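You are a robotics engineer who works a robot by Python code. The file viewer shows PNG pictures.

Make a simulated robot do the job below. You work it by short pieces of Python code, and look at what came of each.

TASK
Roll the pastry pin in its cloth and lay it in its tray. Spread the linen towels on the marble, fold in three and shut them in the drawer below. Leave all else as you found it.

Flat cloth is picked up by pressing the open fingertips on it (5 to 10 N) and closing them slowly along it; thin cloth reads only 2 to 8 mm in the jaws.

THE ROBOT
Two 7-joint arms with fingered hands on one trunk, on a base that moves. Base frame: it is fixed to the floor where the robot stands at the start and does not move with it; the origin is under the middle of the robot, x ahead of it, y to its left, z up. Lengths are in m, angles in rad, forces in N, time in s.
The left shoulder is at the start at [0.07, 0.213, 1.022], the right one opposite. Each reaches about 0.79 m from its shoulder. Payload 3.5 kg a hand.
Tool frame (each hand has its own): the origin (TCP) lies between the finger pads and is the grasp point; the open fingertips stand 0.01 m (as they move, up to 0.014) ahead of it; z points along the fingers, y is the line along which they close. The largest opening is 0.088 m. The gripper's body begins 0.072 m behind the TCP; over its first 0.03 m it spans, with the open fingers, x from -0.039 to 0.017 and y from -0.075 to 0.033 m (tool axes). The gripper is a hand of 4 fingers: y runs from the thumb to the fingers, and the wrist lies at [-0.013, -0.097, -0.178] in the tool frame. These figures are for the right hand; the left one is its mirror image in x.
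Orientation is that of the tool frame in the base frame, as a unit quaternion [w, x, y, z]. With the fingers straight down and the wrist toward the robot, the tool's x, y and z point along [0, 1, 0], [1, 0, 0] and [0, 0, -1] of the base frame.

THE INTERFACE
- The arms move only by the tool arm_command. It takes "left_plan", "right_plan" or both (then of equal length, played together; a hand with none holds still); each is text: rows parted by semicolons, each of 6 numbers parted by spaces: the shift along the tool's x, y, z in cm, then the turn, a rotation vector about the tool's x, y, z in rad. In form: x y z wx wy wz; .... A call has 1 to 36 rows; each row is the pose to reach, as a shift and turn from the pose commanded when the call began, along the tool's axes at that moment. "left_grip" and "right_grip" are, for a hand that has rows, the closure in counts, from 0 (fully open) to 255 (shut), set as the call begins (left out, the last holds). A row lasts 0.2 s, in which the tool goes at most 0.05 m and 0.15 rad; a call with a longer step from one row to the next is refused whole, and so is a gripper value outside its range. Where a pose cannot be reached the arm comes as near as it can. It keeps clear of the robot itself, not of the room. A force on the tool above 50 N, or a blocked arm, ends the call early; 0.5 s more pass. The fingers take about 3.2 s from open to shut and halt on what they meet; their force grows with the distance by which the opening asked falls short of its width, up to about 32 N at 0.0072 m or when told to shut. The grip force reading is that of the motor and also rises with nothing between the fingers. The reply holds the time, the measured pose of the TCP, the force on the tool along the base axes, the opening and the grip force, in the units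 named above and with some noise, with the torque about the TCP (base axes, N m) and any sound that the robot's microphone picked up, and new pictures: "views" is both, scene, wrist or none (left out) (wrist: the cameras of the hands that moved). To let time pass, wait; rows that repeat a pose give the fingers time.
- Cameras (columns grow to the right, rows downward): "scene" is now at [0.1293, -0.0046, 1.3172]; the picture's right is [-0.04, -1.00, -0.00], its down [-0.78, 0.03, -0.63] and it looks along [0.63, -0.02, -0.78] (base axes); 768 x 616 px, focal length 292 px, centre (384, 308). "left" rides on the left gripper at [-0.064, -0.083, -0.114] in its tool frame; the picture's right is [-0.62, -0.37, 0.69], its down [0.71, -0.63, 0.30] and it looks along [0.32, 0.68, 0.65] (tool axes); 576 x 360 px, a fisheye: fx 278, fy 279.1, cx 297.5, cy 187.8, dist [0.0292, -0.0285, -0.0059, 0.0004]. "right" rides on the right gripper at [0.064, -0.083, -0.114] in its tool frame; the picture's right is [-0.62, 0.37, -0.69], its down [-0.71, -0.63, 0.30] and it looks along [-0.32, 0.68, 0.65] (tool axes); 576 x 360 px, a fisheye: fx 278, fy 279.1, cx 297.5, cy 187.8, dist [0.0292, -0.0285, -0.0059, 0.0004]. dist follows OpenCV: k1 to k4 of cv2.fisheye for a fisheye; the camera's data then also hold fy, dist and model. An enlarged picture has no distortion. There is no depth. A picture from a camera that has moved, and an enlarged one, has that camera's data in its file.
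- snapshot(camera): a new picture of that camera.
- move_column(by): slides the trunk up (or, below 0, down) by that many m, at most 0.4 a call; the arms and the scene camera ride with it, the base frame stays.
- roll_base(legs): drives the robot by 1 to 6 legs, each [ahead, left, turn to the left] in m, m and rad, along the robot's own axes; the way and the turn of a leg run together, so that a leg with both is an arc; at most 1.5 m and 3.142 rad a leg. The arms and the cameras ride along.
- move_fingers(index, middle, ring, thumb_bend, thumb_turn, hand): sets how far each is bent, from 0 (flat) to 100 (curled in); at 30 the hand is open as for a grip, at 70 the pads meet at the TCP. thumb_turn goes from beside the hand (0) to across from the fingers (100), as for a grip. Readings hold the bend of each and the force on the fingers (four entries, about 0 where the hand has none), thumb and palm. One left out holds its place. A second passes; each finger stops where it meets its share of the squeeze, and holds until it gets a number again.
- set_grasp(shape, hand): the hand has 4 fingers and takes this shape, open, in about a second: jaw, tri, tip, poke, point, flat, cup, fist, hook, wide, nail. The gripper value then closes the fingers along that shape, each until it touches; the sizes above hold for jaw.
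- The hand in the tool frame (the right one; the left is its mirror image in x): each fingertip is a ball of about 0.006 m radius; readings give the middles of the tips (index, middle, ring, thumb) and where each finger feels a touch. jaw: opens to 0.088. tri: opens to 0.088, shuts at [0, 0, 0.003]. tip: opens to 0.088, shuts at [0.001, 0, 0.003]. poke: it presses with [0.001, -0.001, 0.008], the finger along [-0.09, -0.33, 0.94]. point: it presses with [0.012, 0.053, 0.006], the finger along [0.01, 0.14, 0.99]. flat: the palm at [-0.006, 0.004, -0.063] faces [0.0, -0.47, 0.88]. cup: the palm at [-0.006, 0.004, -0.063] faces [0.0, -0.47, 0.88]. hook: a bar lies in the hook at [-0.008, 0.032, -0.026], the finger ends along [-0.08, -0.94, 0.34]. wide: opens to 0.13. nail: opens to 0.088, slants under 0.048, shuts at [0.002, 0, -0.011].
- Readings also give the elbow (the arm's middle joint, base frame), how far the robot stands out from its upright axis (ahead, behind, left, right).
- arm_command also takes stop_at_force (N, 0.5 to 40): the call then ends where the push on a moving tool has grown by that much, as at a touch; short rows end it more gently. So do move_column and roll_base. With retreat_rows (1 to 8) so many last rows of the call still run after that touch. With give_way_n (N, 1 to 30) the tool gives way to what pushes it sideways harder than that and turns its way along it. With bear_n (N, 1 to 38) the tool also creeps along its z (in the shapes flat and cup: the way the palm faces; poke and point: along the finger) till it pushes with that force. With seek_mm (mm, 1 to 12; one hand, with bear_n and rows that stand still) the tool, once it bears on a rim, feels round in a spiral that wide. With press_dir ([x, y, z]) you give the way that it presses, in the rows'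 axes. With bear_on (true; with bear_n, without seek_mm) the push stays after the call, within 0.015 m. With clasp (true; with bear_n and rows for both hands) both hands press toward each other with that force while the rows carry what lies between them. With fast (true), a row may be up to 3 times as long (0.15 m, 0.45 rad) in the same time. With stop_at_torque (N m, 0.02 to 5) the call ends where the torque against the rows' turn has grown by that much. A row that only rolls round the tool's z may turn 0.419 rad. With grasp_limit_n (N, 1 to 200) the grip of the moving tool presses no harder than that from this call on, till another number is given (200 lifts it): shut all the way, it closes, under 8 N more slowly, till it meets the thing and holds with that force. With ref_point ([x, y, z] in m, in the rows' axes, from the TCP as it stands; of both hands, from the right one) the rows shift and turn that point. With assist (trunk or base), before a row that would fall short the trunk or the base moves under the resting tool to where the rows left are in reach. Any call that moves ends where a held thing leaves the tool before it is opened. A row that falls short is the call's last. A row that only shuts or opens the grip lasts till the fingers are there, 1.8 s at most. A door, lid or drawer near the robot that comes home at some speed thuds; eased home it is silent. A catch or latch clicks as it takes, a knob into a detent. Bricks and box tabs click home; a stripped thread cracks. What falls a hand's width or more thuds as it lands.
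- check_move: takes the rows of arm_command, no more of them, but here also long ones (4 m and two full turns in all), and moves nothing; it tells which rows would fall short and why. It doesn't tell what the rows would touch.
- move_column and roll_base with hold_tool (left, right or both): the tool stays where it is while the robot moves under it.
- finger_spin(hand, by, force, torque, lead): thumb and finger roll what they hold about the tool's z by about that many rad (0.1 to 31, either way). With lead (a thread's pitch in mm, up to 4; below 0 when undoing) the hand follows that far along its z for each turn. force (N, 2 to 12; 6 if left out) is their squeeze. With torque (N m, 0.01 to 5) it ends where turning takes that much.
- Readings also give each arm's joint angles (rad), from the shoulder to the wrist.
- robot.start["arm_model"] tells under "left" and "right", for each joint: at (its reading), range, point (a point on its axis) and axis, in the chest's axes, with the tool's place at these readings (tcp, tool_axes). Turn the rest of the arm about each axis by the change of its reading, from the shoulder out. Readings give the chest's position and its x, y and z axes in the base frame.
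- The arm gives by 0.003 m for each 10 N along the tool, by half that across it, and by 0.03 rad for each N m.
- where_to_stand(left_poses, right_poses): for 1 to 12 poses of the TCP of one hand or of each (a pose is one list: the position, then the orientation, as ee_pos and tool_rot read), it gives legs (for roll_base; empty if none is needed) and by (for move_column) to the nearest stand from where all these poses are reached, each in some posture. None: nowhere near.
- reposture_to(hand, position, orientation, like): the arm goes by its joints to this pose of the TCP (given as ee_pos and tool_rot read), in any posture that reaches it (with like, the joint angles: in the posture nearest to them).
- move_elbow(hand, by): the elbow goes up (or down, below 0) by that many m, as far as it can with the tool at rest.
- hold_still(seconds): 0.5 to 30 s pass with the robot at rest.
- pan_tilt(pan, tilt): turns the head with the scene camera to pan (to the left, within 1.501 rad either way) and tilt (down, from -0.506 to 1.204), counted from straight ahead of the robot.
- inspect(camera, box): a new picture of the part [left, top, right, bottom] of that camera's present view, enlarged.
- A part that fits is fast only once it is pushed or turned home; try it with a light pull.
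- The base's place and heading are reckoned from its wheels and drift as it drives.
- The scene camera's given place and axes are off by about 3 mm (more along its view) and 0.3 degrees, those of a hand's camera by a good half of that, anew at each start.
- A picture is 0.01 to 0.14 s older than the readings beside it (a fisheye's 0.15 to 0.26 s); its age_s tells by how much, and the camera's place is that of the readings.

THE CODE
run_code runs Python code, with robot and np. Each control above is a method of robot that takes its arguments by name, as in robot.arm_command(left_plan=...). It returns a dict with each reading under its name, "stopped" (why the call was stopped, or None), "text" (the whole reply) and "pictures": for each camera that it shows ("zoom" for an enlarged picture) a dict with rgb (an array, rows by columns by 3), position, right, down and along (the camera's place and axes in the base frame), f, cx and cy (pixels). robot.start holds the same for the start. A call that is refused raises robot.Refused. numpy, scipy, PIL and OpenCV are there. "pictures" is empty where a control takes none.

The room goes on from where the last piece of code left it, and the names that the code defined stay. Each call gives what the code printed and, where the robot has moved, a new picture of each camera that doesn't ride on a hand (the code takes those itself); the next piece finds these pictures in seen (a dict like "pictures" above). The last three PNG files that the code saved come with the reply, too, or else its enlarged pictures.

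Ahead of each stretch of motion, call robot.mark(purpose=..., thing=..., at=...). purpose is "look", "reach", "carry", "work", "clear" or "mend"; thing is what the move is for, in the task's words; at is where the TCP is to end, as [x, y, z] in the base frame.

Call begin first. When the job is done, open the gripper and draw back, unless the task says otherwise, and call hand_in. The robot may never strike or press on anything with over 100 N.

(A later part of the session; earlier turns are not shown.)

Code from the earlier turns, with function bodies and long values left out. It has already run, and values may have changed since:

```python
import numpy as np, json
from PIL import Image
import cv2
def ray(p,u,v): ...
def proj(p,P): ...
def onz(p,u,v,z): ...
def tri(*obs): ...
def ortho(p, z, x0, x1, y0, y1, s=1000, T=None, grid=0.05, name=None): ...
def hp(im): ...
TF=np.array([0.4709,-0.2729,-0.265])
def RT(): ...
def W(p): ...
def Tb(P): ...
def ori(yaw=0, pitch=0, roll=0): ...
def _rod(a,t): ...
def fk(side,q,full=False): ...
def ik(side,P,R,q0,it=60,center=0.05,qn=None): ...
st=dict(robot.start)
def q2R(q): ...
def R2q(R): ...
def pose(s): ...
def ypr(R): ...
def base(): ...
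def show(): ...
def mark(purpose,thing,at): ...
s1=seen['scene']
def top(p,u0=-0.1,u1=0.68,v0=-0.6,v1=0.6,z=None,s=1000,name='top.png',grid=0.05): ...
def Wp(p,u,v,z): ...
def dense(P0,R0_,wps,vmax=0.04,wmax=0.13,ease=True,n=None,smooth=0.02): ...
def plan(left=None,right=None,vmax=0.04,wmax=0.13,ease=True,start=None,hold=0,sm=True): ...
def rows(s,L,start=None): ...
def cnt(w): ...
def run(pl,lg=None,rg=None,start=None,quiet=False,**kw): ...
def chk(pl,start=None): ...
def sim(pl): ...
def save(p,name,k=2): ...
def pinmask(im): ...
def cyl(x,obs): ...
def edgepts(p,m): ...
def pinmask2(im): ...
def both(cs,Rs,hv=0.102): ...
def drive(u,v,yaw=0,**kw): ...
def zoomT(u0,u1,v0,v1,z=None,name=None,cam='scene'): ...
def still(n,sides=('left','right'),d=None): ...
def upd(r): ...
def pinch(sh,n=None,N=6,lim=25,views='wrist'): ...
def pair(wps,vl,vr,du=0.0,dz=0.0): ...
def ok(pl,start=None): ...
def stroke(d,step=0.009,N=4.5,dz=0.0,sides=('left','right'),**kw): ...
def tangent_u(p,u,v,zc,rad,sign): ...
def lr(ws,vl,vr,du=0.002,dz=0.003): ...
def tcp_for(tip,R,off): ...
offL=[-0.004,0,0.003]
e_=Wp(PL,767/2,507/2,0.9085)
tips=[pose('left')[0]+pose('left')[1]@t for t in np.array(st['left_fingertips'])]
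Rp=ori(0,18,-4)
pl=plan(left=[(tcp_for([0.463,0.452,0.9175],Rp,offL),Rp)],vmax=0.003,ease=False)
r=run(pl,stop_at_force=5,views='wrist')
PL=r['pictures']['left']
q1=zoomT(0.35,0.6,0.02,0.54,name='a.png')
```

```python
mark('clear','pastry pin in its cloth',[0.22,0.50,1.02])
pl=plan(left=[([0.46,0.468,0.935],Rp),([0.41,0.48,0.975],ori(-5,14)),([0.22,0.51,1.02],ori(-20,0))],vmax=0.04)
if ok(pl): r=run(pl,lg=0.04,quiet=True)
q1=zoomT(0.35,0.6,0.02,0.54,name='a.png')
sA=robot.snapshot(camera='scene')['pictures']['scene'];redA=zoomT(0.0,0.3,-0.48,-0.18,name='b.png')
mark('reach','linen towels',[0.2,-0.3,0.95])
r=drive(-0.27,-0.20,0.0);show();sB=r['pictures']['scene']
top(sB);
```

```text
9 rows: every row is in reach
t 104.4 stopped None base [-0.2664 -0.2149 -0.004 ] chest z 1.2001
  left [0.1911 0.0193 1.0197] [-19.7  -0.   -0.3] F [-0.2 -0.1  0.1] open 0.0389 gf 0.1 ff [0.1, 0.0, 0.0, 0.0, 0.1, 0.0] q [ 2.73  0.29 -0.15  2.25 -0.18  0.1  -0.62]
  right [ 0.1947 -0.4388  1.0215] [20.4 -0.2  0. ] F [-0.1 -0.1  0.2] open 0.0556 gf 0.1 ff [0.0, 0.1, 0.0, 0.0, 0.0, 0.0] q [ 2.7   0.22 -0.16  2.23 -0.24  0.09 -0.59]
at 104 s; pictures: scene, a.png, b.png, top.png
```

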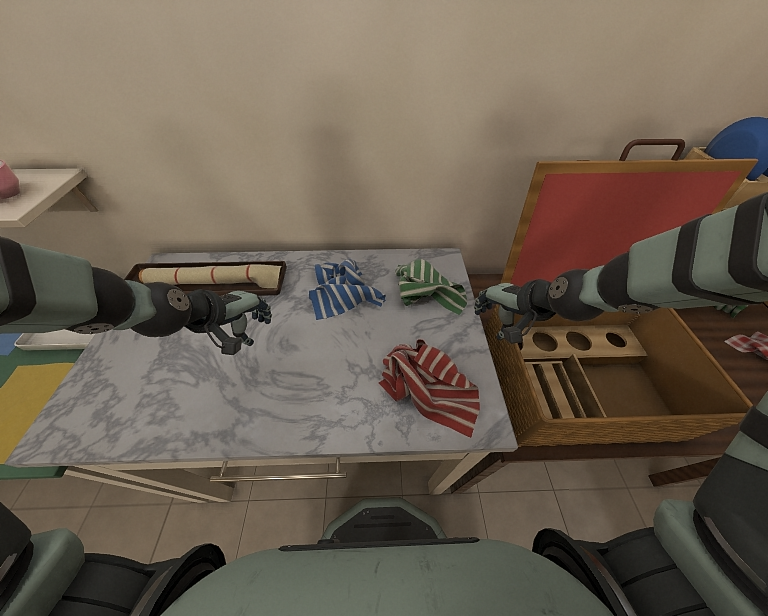

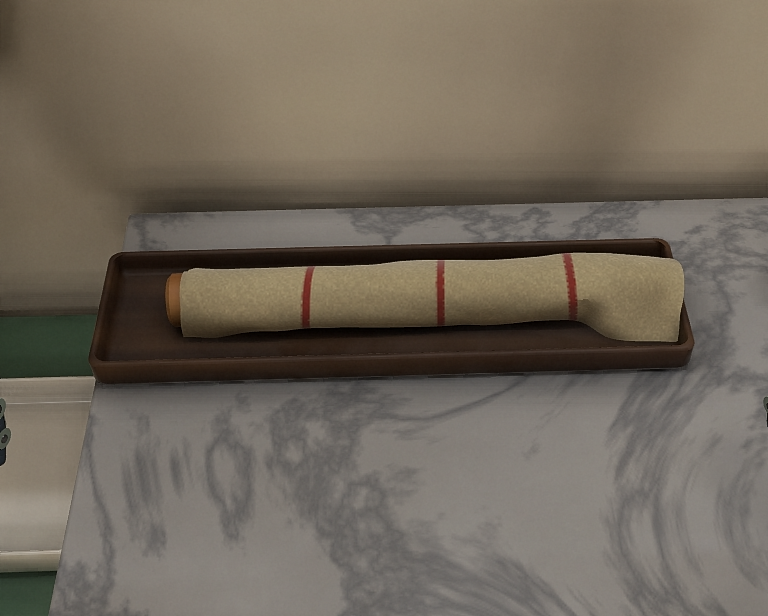

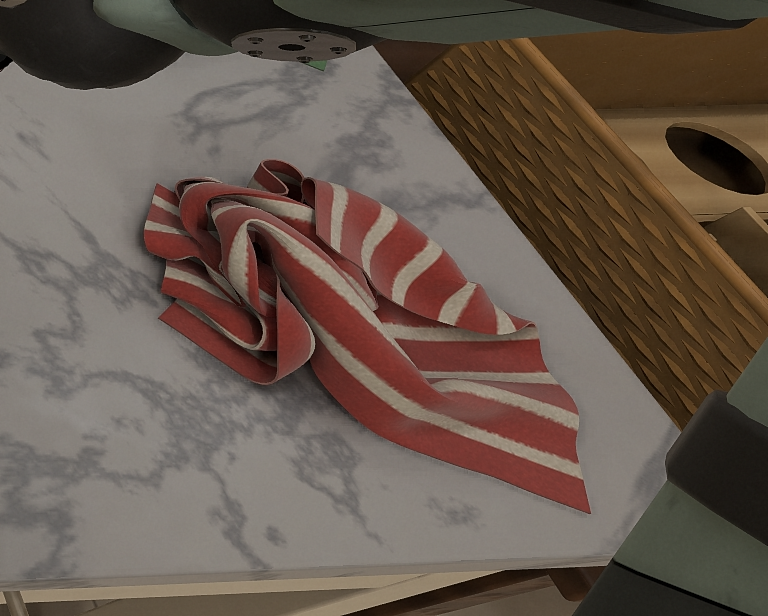

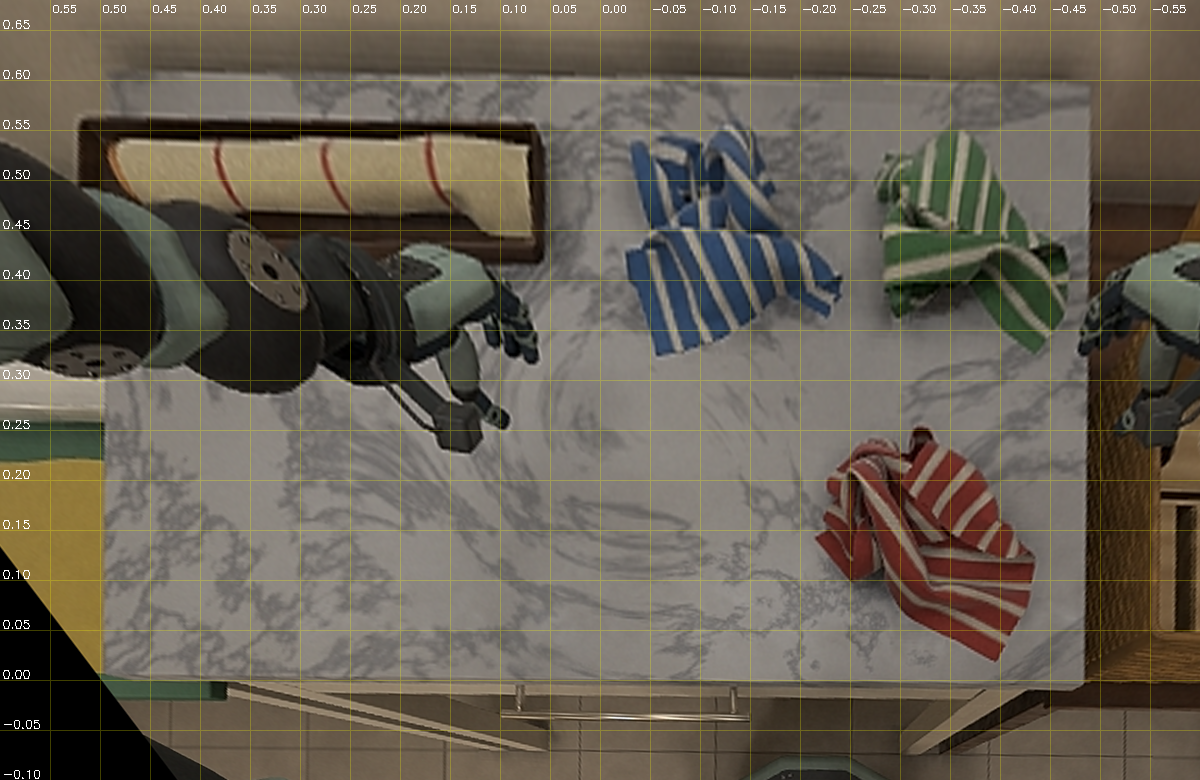

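```python
redB=robot.inspect(camera='scene', box=[368,328,496,440])['pictures']['zoom'];Image.fromarray(redB['rgb']).save('a.png')
bluB=robot.inspect(camera='scene', box=[297,250,397,330])['pictures']['zoom'];Image.fromarray(bluB['rgb']).save('b.png')
grnB=robot.inspect(camera='scene', box=[385,248,485,328])['pictures']['zoom'];Image.fromarray(grnB['rgb']).save('c.png')
```

```text
at 104 s; pictures: a.png, b.png, c.png
```

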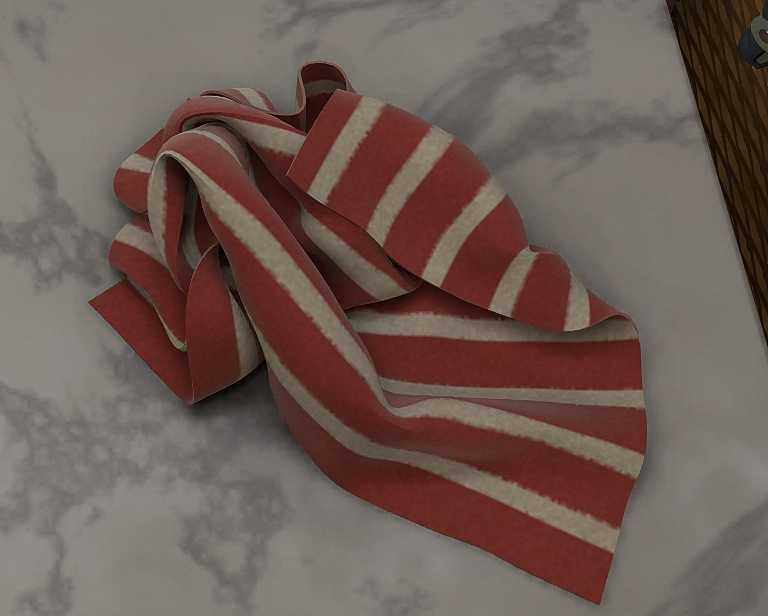

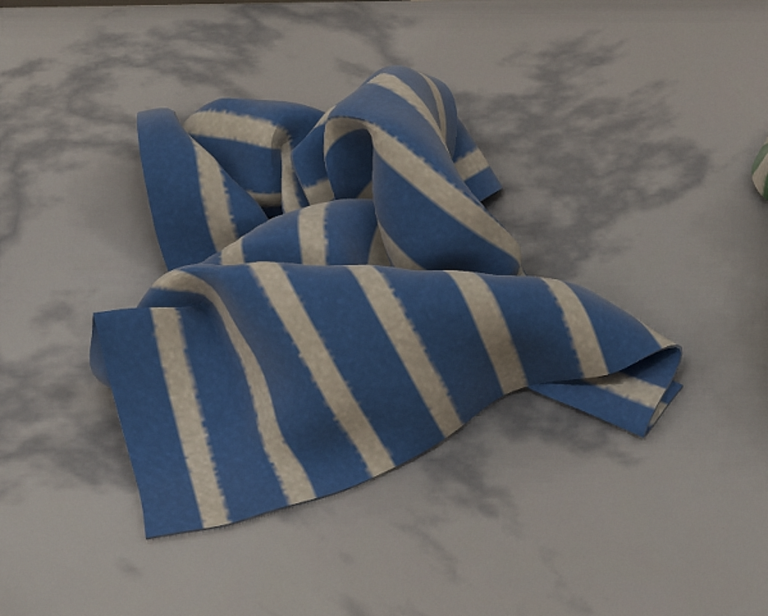

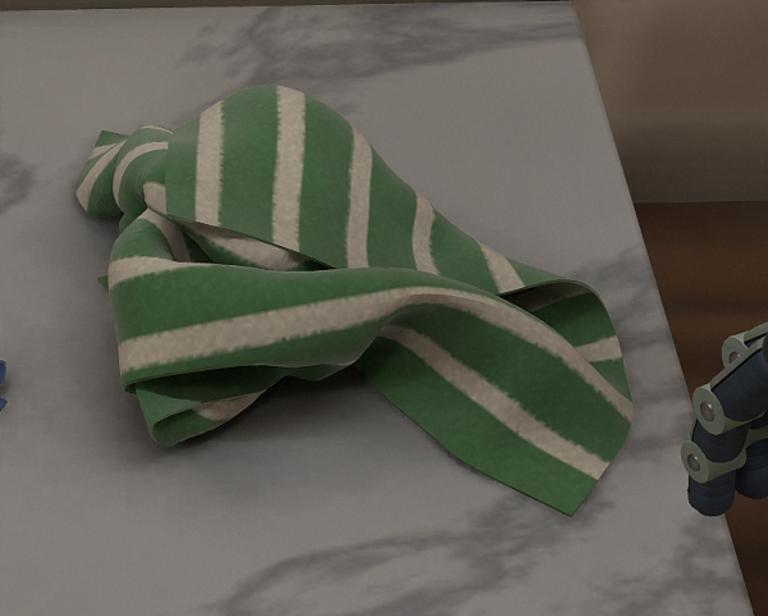

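```python
PL=robot.snapshot(camera='left')['pictures']['left'];PR=robot.snapshot(camera='right')['pictures']['right'];save(PR,'r.png')
def crop(p,box,k,name):
    im=Image.fromarray(p['rgb']).crop(box);im=im.resize((im.width*k,im.height*k),Image.BICUBIC)
    a=np.array(im).astype(float);a=255*(a/255)**0.7;return Image.fromarray(a.astype(np.uint8))
a=crop(redA,(130,140,430,460),3,'');b=crop(redB,(70,50,400,490),2,'')
c=Image.new('RGB',(900+660,960));c.paste(a,(0,0));c.paste(b,(900,0));c.save('a.png')
save(PL,'l.png')
for n,(a_,b_) in dict(A=((590,513),(600,604)),C=((158,319),(89,302)),B=((316,236),(288,173)),k1=((270,384),(190,403)),k2=((276,290),(217,243)),k3=((252,220),(172,153))).items():
    X,e=tri((redA,*a_),(redB,*b_));print(n,Tb(X),e)
```

```text
A [ 0.0172 -0.3978  0.8766] [0.0014, 0.0014]
C [ 0.1414 -0.215   0.8764] [0.0016, 0.0016]
B [ 0.1673 -0.2951  0.9305] [0.0022, 0.0022]
k1 [ 0.0941 -0.2529  0.8861] [0.0014, 0.0014]
k2 [ 0.1433 -0.2658  0.9153] [0.0045, 0.0045]
k3 [ 0.1718 -0.2491  0.944 ] [0.0011, 0.0011]
at 104 s; pictures: r.png, a.png, l.png
```

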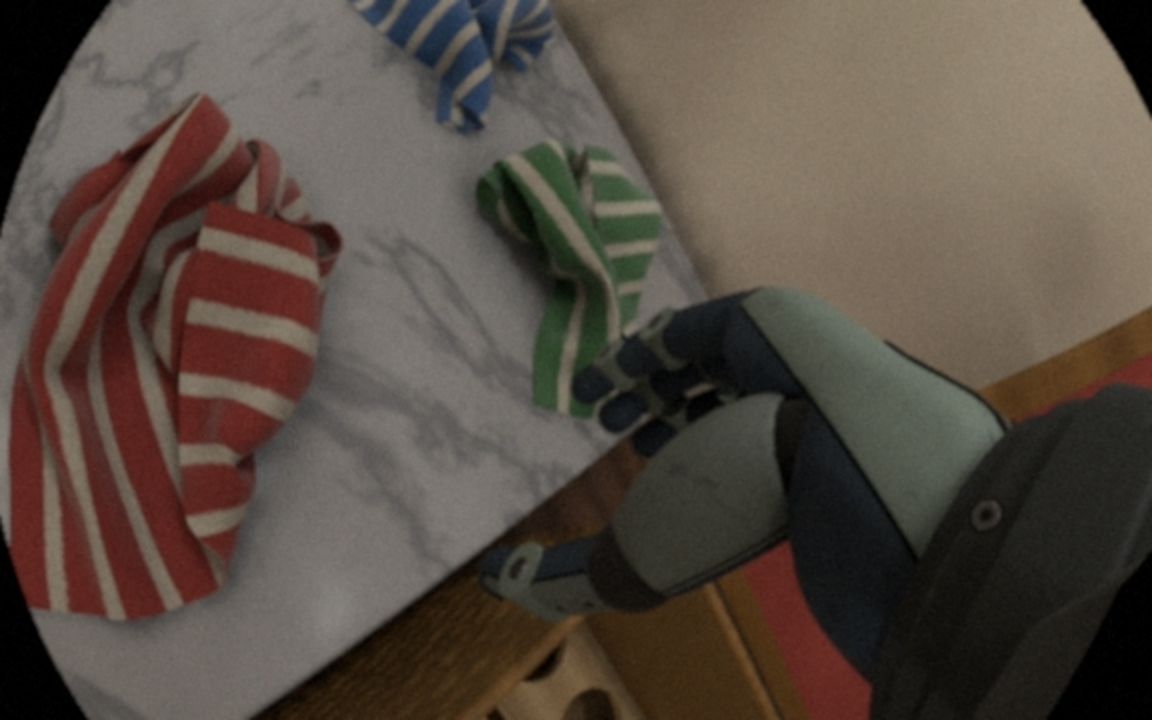

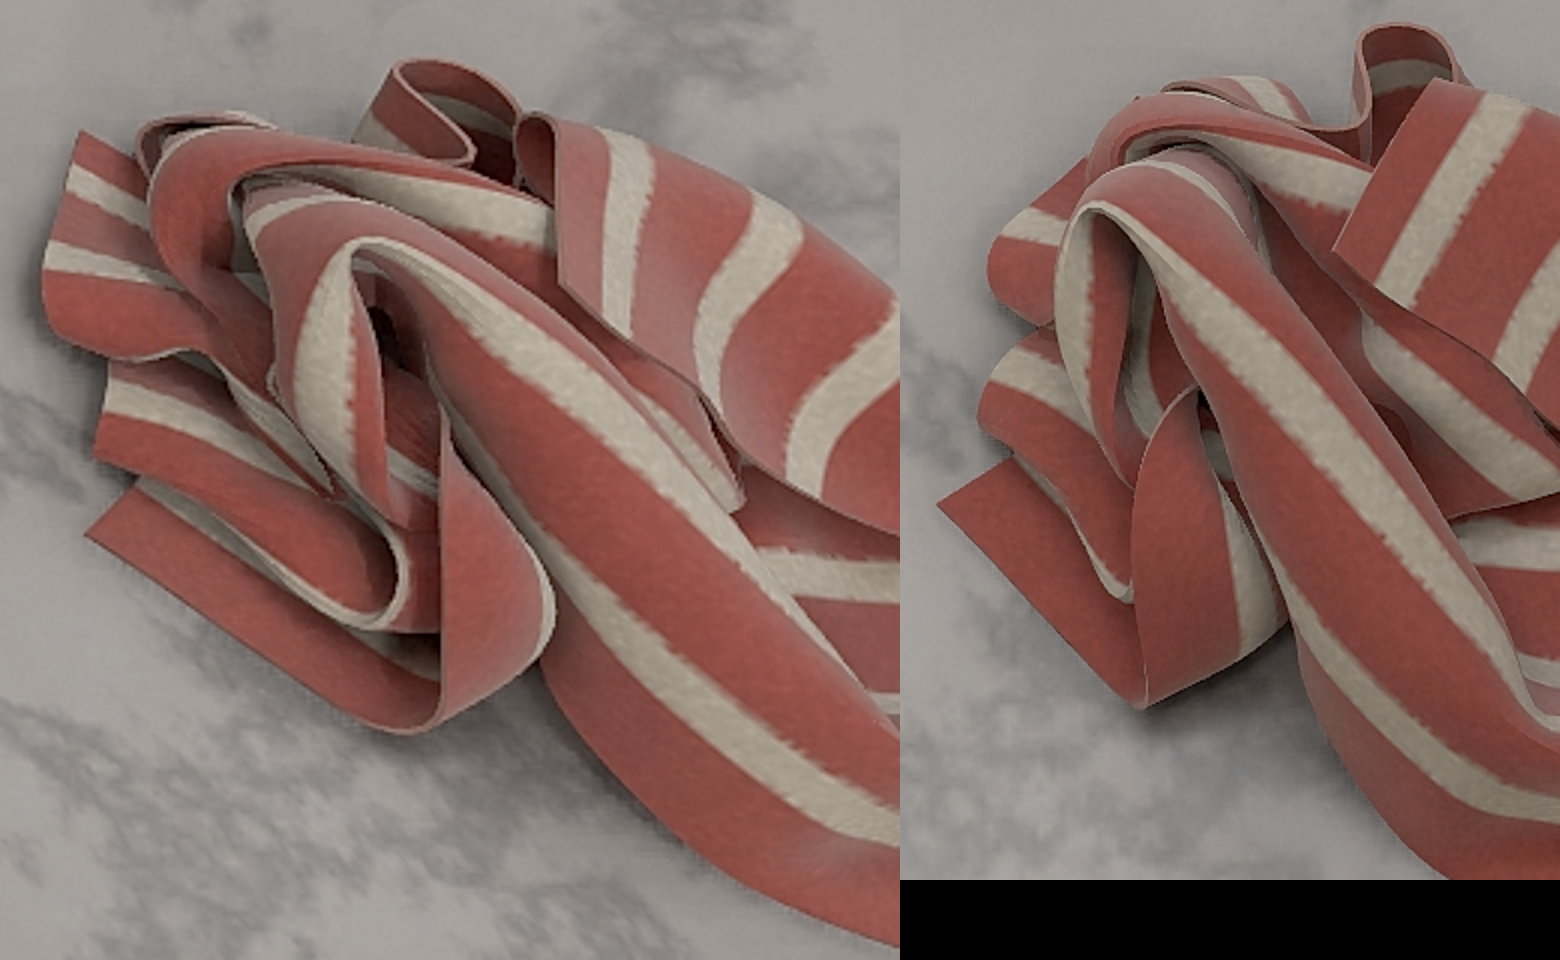

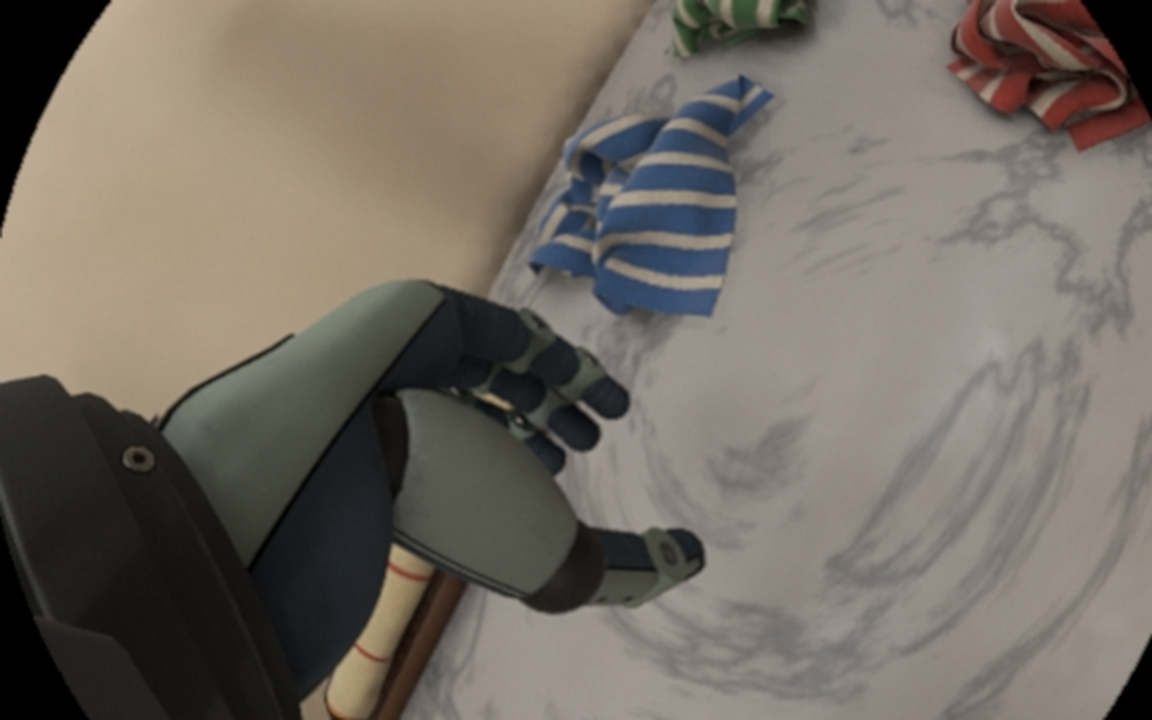

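```python
ZT=0.879
A=Wp(redB,600,604,ZT+.001);C=Wp(redB,89,302,ZT+.001);print(A,C,Wp(redB,400,516,ZT),Wp(redB,622,520,ZT),Wp(redB,170,385,ZT))
X,e=tri((s1,702,286),(sB,519,447));
for n,pp in dict(lidTL=((sA,766,143),(sB,537,163)),boxFL=((sA,690,297),(sB,500,297))).items():
    X,e=tri(*pp);print(n,Tb(X),e)
mark('reach','red linen towel',[0.04,-0.39,0.89])
r=drive(-0.36,-0.285,0.0);show()
def dirv(yaw): return np.array([np.cos(np.radians(yaw)),np.sin(np.radians(yaw)),0])
yA,yC=20,-105
hov=lambda P,yaw,d,h:np.r_[(P+dirv(yaw)*d)[:2],h]
pl=plan(left=[([0.14,-0.16,0.99],ori(-85)),(hov(C,yC,0.021,0.935),ori(yC))],right=[([0.06,-0.42,0.98],ori(yA)),(hov(A,yA,0.021,0.93),ori(yA))],vmax=0.035,wmax=0.14)
sim(pl);ok(pl)
```

```text
[ 0.0177 -0.397   0.88  ] [ 0.1416 -0.2151  0.88  ] [ 0.0519 -0.3294  0.879 ] [ 0.0472 -0.4124  0.879 ] [ 0.1059 -0.2461  0.879 ]
lidTL [ 0.5102 -0.5791  1.212 ] [0.0191, 0.0191]
boxFL [ 0.3434 -0.5353  0.9274] [0.0001, 0.0001]
t 106.2 stopped None base [-0.365  -0.2827  0.003 ] chest z 1.2002
  left [ 0.0931 -0.0512  1.0205] [-19.4  -0.1  -0.1] F [-0.2  0.4 -0.2] open 0.0389 gf 0.0 ff [0.1, 0.1, 0.0, 0.1, 0.0, 0.0] q [ 2.72  0.29 -0.15  2.25 -0.18  0.1  -0.62]
  right [ 0.0998 -0.5093  1.0212] [20.7 -0.2  0.2] F [-0.1 -0.   0.1] open 0.0556 gf 0.0 ff [0.0, 0.0, 0.1, 0.0, 0.0, 0.0] q [ 2.7   0.22 -0.16  2.23 -0.24  0.09 -0.59]
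left maxerr 0.0 minmargin 0.28 q end [ 2.03  0.07  0.22  1.39 -0.55 -0.72 -1.43] elbow [-0.0189 -0.0556  1.3065]
right maxerr 0.0 minmargin 0.12 q end [ 2.3   0.24  0.47  2.39  0.37  0.63 -0.23] elbow [-0.0603 -0.5551  1.3736]
13 rows: every row is in reach
at 106 s; pictures: scene
```

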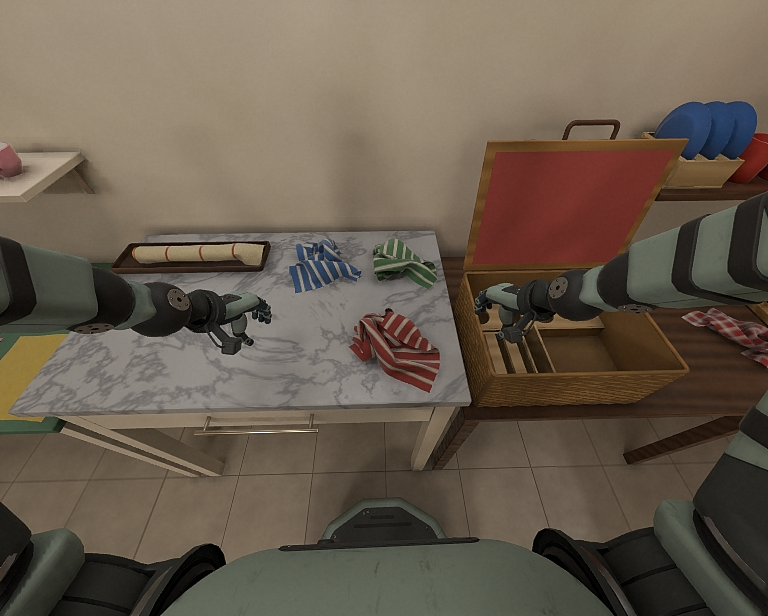

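```python
r=run(pl,lg=0.026,rg=0.026,views='wrist');PL,PR=r['pictures']['left'],r['pictures']['right']
def local(p,c,name,h=0.07,z=None,s=5000,marks=()):
    im=ortho(p,ZT if z is None else z,c[0]-h,c[0]+h,c[1]-h,c[1]+h,s=s,T=TF,grid=0.01)
    for m in marks: cv2.circle(im,(int((c[1]+h-m[1])*s),int((c[0]+h-m[0])*s)),int(0.006*s),(0,255,0),1)
    if name: Image.fromarray(im).save(name)
    return im
def tips(s):
    p,R=pose(s);return np.array([p+R@t for t in np.array(st[s+'_fingertips'])])
def twoloc(cl,cr,name='a.png',h=0.07,zl=None,zr=None):
    Image.fromarray(np.hstack([local(PL,cl,None,h,zl,s=350/h,marks=tips('left')),local(PR,cr,None,h,zr,s=350/h,marks=tips('right'))])).save(name)
twoloc(np.round(C,2),np.round(A,2),zl=0.878,zr=0.881);save(PL,'l.png')
```

```text
t 109.3 stopped None base [-0.3649 -0.2825  0.003 ] chest z 1.2
  left [ 0.1367 -0.2354  0.9353] [-105.    -0.1   -0.3] F [0.  0.2 0.2] open 0.0245 gf 0.1 ff [0.0, 0.1, 0.0, 0.0, 0.0, 0.0] q [ 2.05  0.05  0.18  1.4  -0.6  -0.71 -1.4 ]
  right [ 0.0379 -0.3887  0.9297] [20.1  0.1 -0.1] F [-0.2 -0.3  0.3] open 0.0248 gf 0.2 ff [0.0, 0.0, 0.1, 0.1, 0.0, 0.0] q [ 2.43 -0.15  0.18  2.4  -0.07  0.64 -0.14]
at 109 s; pictures: scene, a.png, l.png
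```

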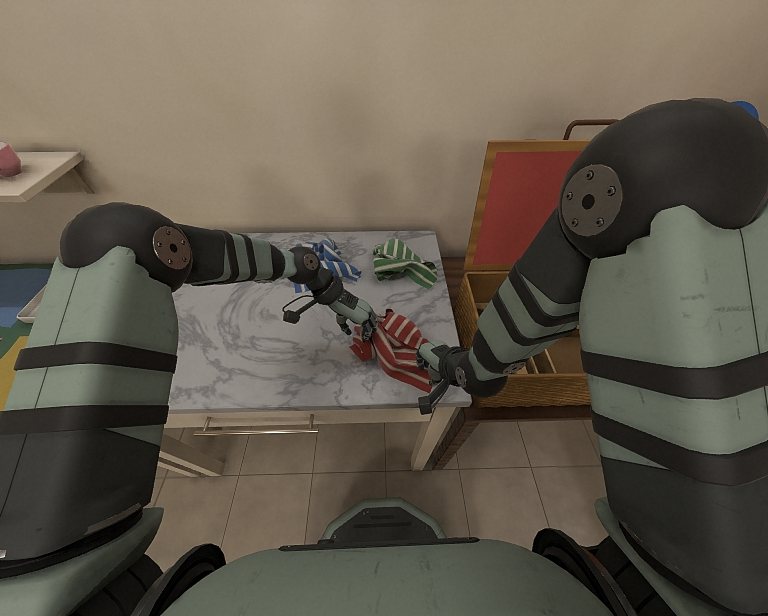

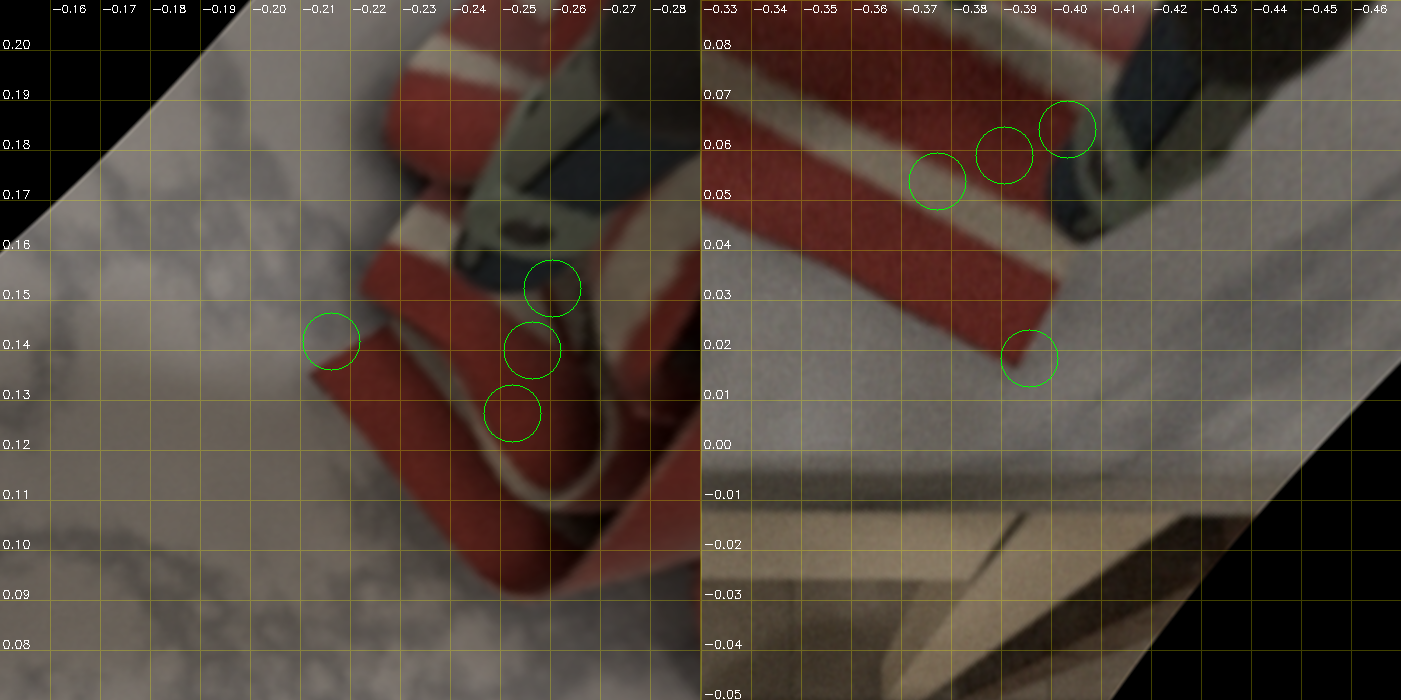

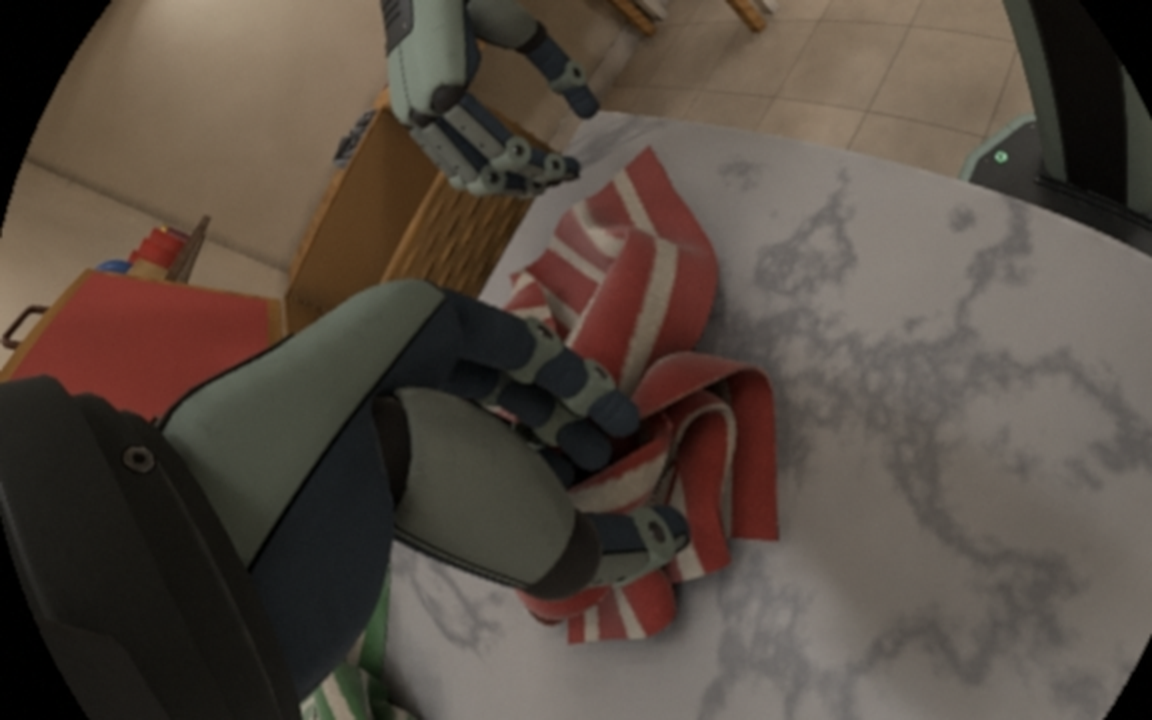

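```python
yC=-135
pl=plan(left=[([0.1226,-0.2328,0.915],ori(yC)),([0.1226,-0.2328,0.890],ori(yC))],right=[([0.0395,-0.386,0.915],ori(18)),([0.0395,-0.386,0.894],ori(18))],vmax=0.014,wmax=0.14,ease=False)
sim(pl)
if ok(pl):
    r=run(pl,quiet=True)
    r=run(still(4),bear_n=6,views='wrist');PL,PR=r['pictures']['left'],r['pictures']['right'];save(PL,'l.png');save(PR,'r.png')
```

```text
left maxerr 0.0 minmargin 0.39 q end [ 1.83 -0.01  0.21  1.11 -0.63 -1.07 -1.75] elbow [-0.0012 -0.0804  1.2465]
right maxerr 0.0 minmargin 0.12 q end [ 2.14  0.23  0.5   2.33  0.42  0.73 -0.21] elbow [-0.0341 -0.5504  1.3351]
6 rows: every row is in reach
t 112.3 stopped None base [-0.3649 -0.2825  0.003 ] chest z 1.2011
  left [ 0.1233 -0.2333  0.891 ] [-135.     0.1    0.8] F [0.1 0.2 6.4] open 0.0248 gf 0.1 ff [0.1, 0.0, 0.1, 0.1, 0.0, 0.0] q [ 1.83 -0.03  0.14  1.1  -0.75 -1.03 -1.68]
  right [ 0.0388 -0.3861  0.8926] [17.9 -0.2  0. ] F [-0.7 -0.5  7.3] open 0.0255 gf 0.1 ff [0.1, 0.0, 0.0, 0.0, 0.0, 0.0] q [ 2.26 -0.15  0.22  2.34  0.03  0.72 -0.07]
at 112 s; pictures: scene, l.png, r.png
```

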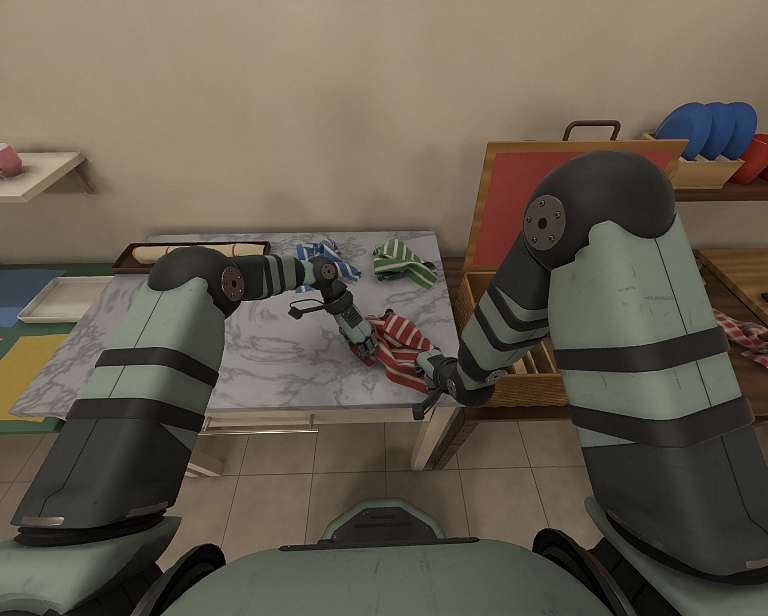

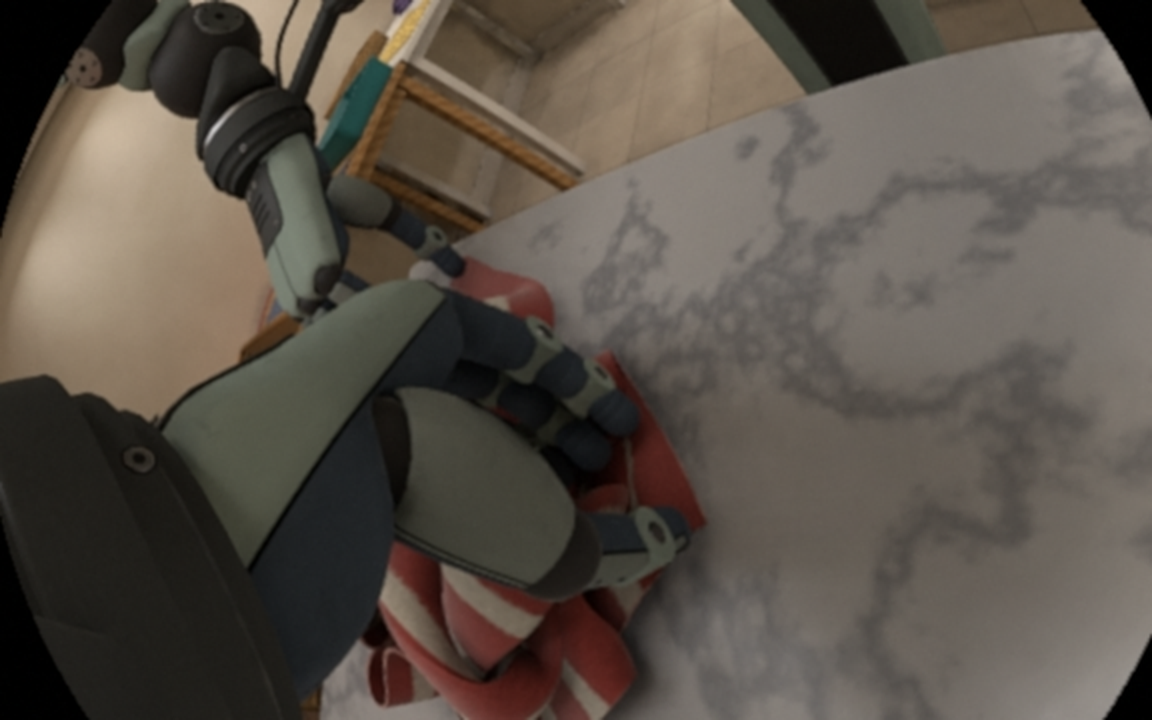

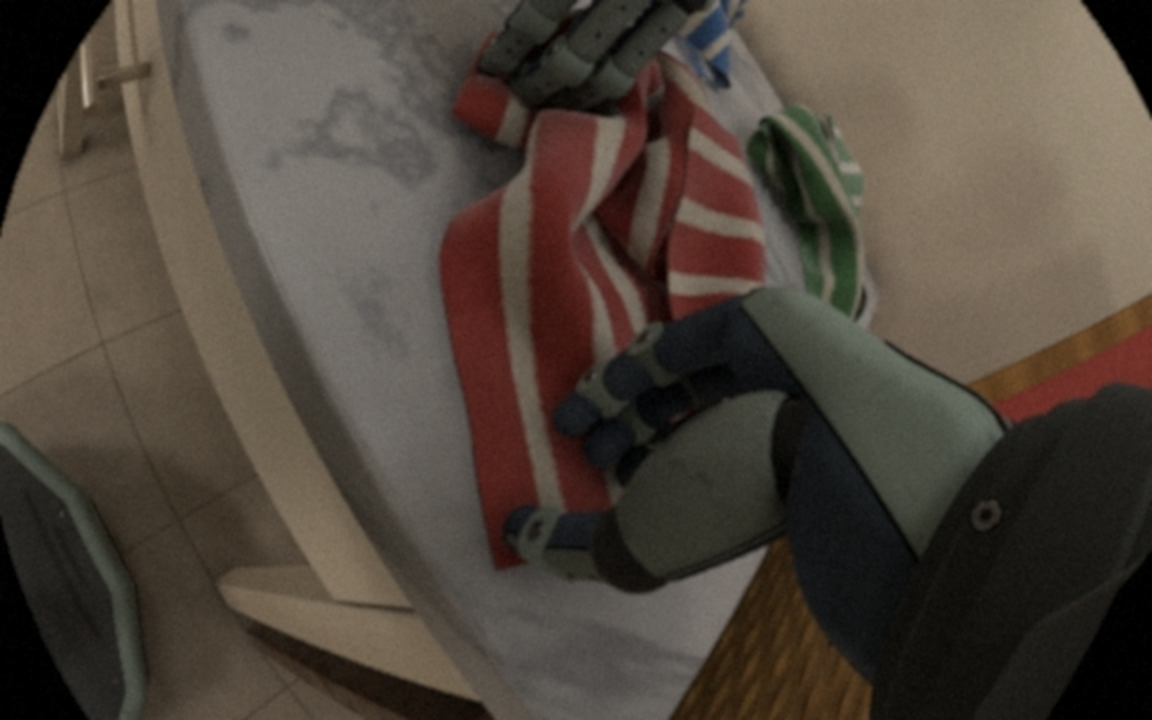

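```python
mark('work','red linen towel',[0.04,-0.39,0.95])
r=pinch({'left':0.009,'right':0.009},N=7)
PL,PR=r['pictures']['left'],r['pictures']['right']
def sbs(name='a.png',k=1.4):
    a=np.hstack([PL['rgb'],PR['rgb']]);a=(255*(a/255.)**0.8).astype(np.uint8);Image.fromarray(a).resize((int(a.shape[1]*k),int(a.shape[0]*k)),Image.LANCZOS).save(name)
sbs('a.png')
pL,pR=pose('left')[0],pose('right')[0]
pl=plan(left=[(pL+[0.0,0.005,0.02],ori(-130)),(pL+[0.0,0.03,0.07],ori(-112))],right=[(pR+[0,0,0.02],ori(20)),(pR+[0.025,0.0,0.07],ori(28))],vmax=0.015)
if ok(pl): r=run(pl,views='wrist');PL,PR=r['pictures']['left'],r['pictures']['right'];sbs('b.png')
q=zoomT(-0.03,0.3,-0.5,-0.1,name='c.png')
```

```text
t 114.2 stopped None base [-0.3649 -0.2825  0.003 ] chest z 1.2011
  left [ 0.116  -0.2391  0.8898] [-135.1   -0.     0.8] F [-0.3  0.   4.4] open 0.0 gf 25.1 ff [0.0, 0.0, 0.0, 0.0, 0.0, 0.0] q [ 1.84 -0.05  0.13  1.14 -0.74 -0.99 -1.68]
  right [ 0.0486 -0.3831  0.8936] [17.9  0.1  0.1] F [22.7  7.2 10.2] open 0.0 gf 24.7 ff [0.1, 0.1, 0.0, 0.1, 0.0, 0.0] q [ 2.27 -0.15  0.22  2.3   0.03  0.69 -0.07]
7 rows: every row is in reach
t 117.1 stopped None base [-0.3649 -0.2825  0.003 ] chest z 1.2012
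  left [ 0.1161 -0.2101  0.957 ] [-112.    -0.1   -0.4] F [ 0.1 -0.2  0. ] open 0.0 gf 3.2 ff [0.0, 0.1, 0.0, 0.0, 0.0, 0.0] q [ 2.13  0.07  0.1   1.48 -0.69 -0.78 -1.48]
  right [ 0.0724 -0.3848  0.9602] [28.  -0.2  0. ] F [-0.3  0.1  0.2] open 0.0 gf 24.7 ff [0.1, 0.0, 0.0, 0.0, 0.0, 0.0] q [ 2.49 -0.    0.18  2.29 -0.12  0.4  -0.39]
  off right [-0.0012 -0.0016 -0.0034]
at 117 s; pictures: scene, a.png, b.png, c.png
```

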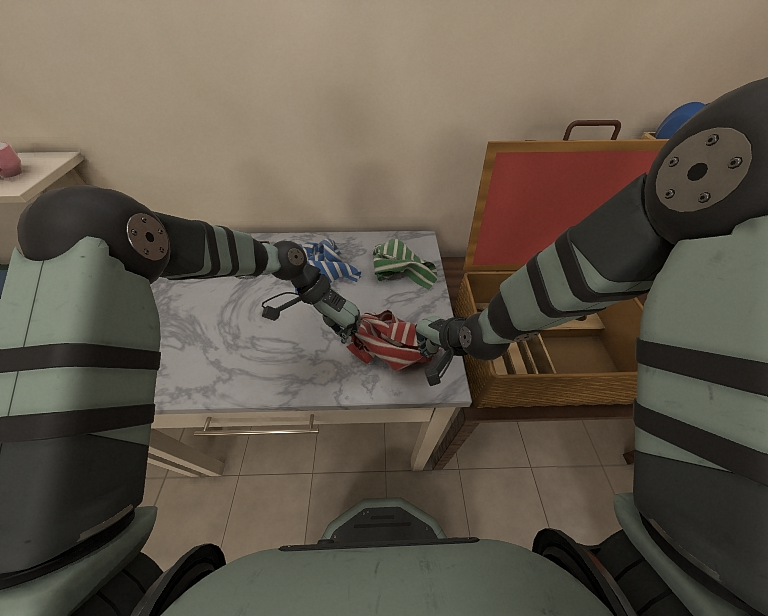

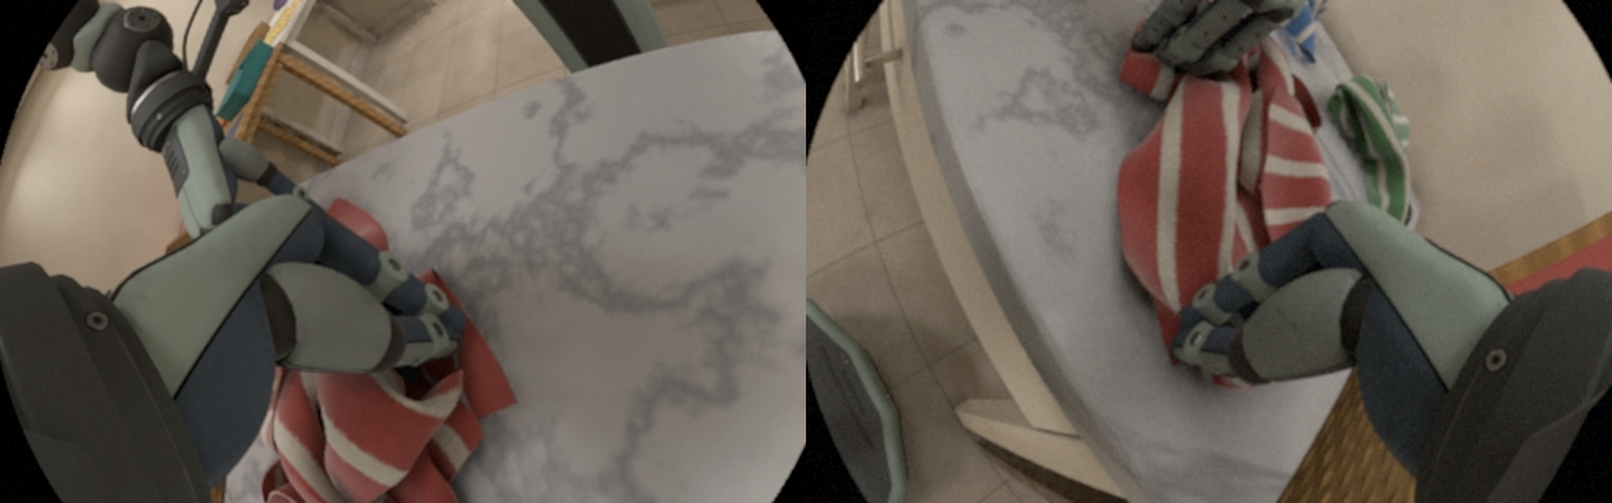

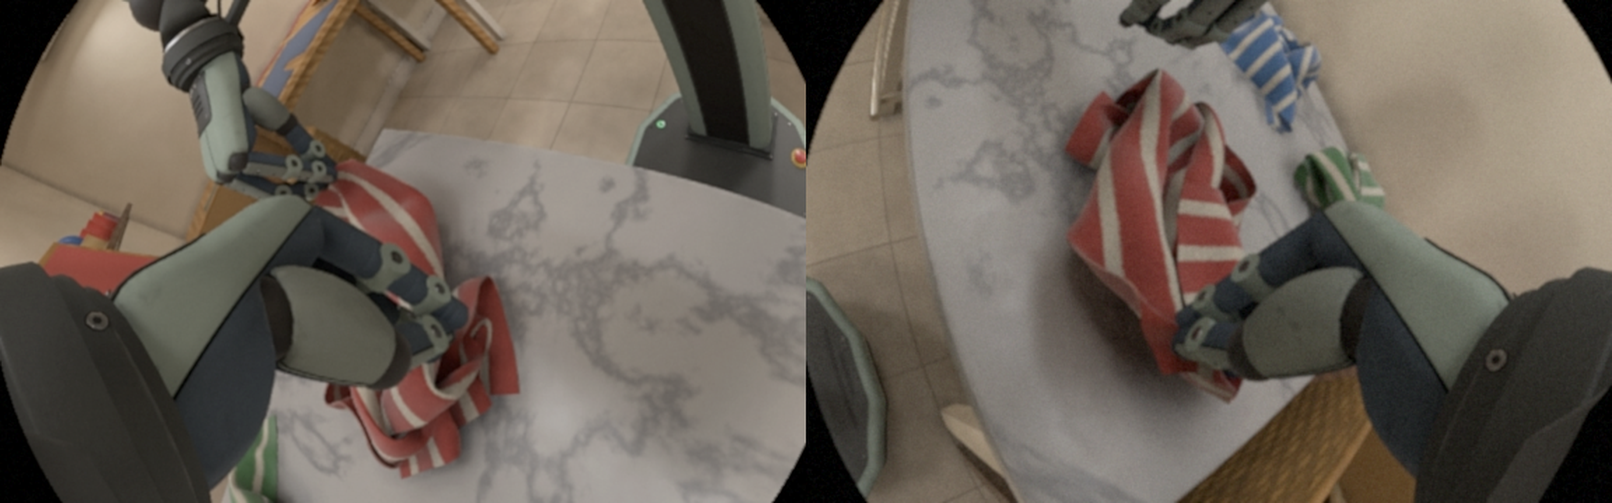

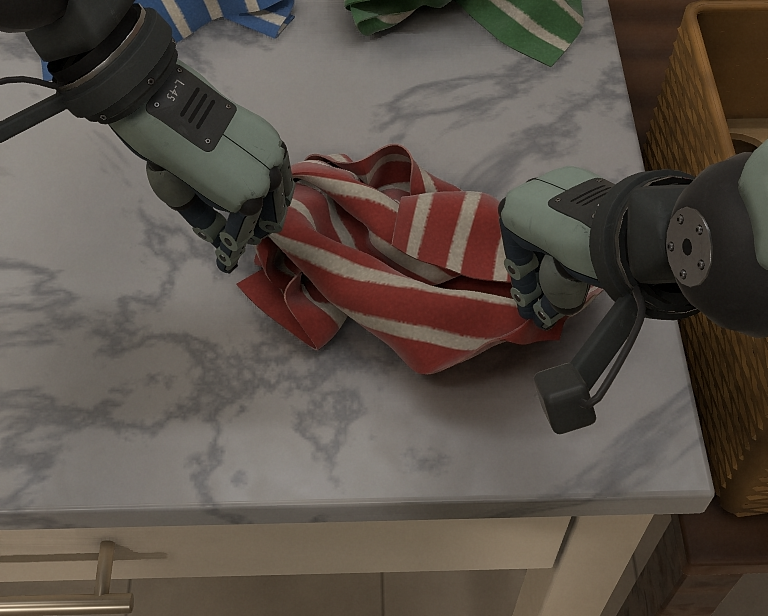

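```python
mark('mend','red linen towel',[0.122,-0.232,0.89])
RC=ori(-135,3,20)
pl=plan(left=[([0.1215,-0.231,0.92],RC)],vmax=0.01,wmax=0.10)
if ok(pl): r=run(pl,lg=0.028,views='wrist');PL=r['pictures']['left']
twoloc(np.array([0.13,-0.22]),np.array([0.13,-0.22]),zl=0.878,zr=0.881);print(tips('left'))
```

```text
7 rows: every row is in reach
t 119.1 stopped None base [-0.3649 -0.2825  0.003 ] chest z 1.2012
  left [ 0.1217 -0.2312  0.92  ] [-135.     3.1   19.7] F [-0.5 -0.1  0.3] open 0.0287 gf 0.1 ff [0.0, 0.1, 0.1, 0.1, 0.1, 0.0] q [ 1.98  0.05  0.05  1.4  -0.89 -0.72 -1.94]
  right [ 0.0724 -0.3845  0.9602] [28.  -0.2  0. ] F [-0.1  0.1  0.1] open 0.0 gf 25.1 ff [0.0, 0.1, 0.0, 0.0, 0.0, 0.0] q [ 2.49 -0.    0.18  2.29 -0.12  0.4  -0.39]
[[ 0.1053 -0.2415  0.9163]
 [ 0.1138 -0.2523  0.92  ]
 [ 0.1228 -0.2606  0.9286]
 [ 0.1378 -0.2185  0.9175]]
at 119 s; pictures: scene, a.png
```

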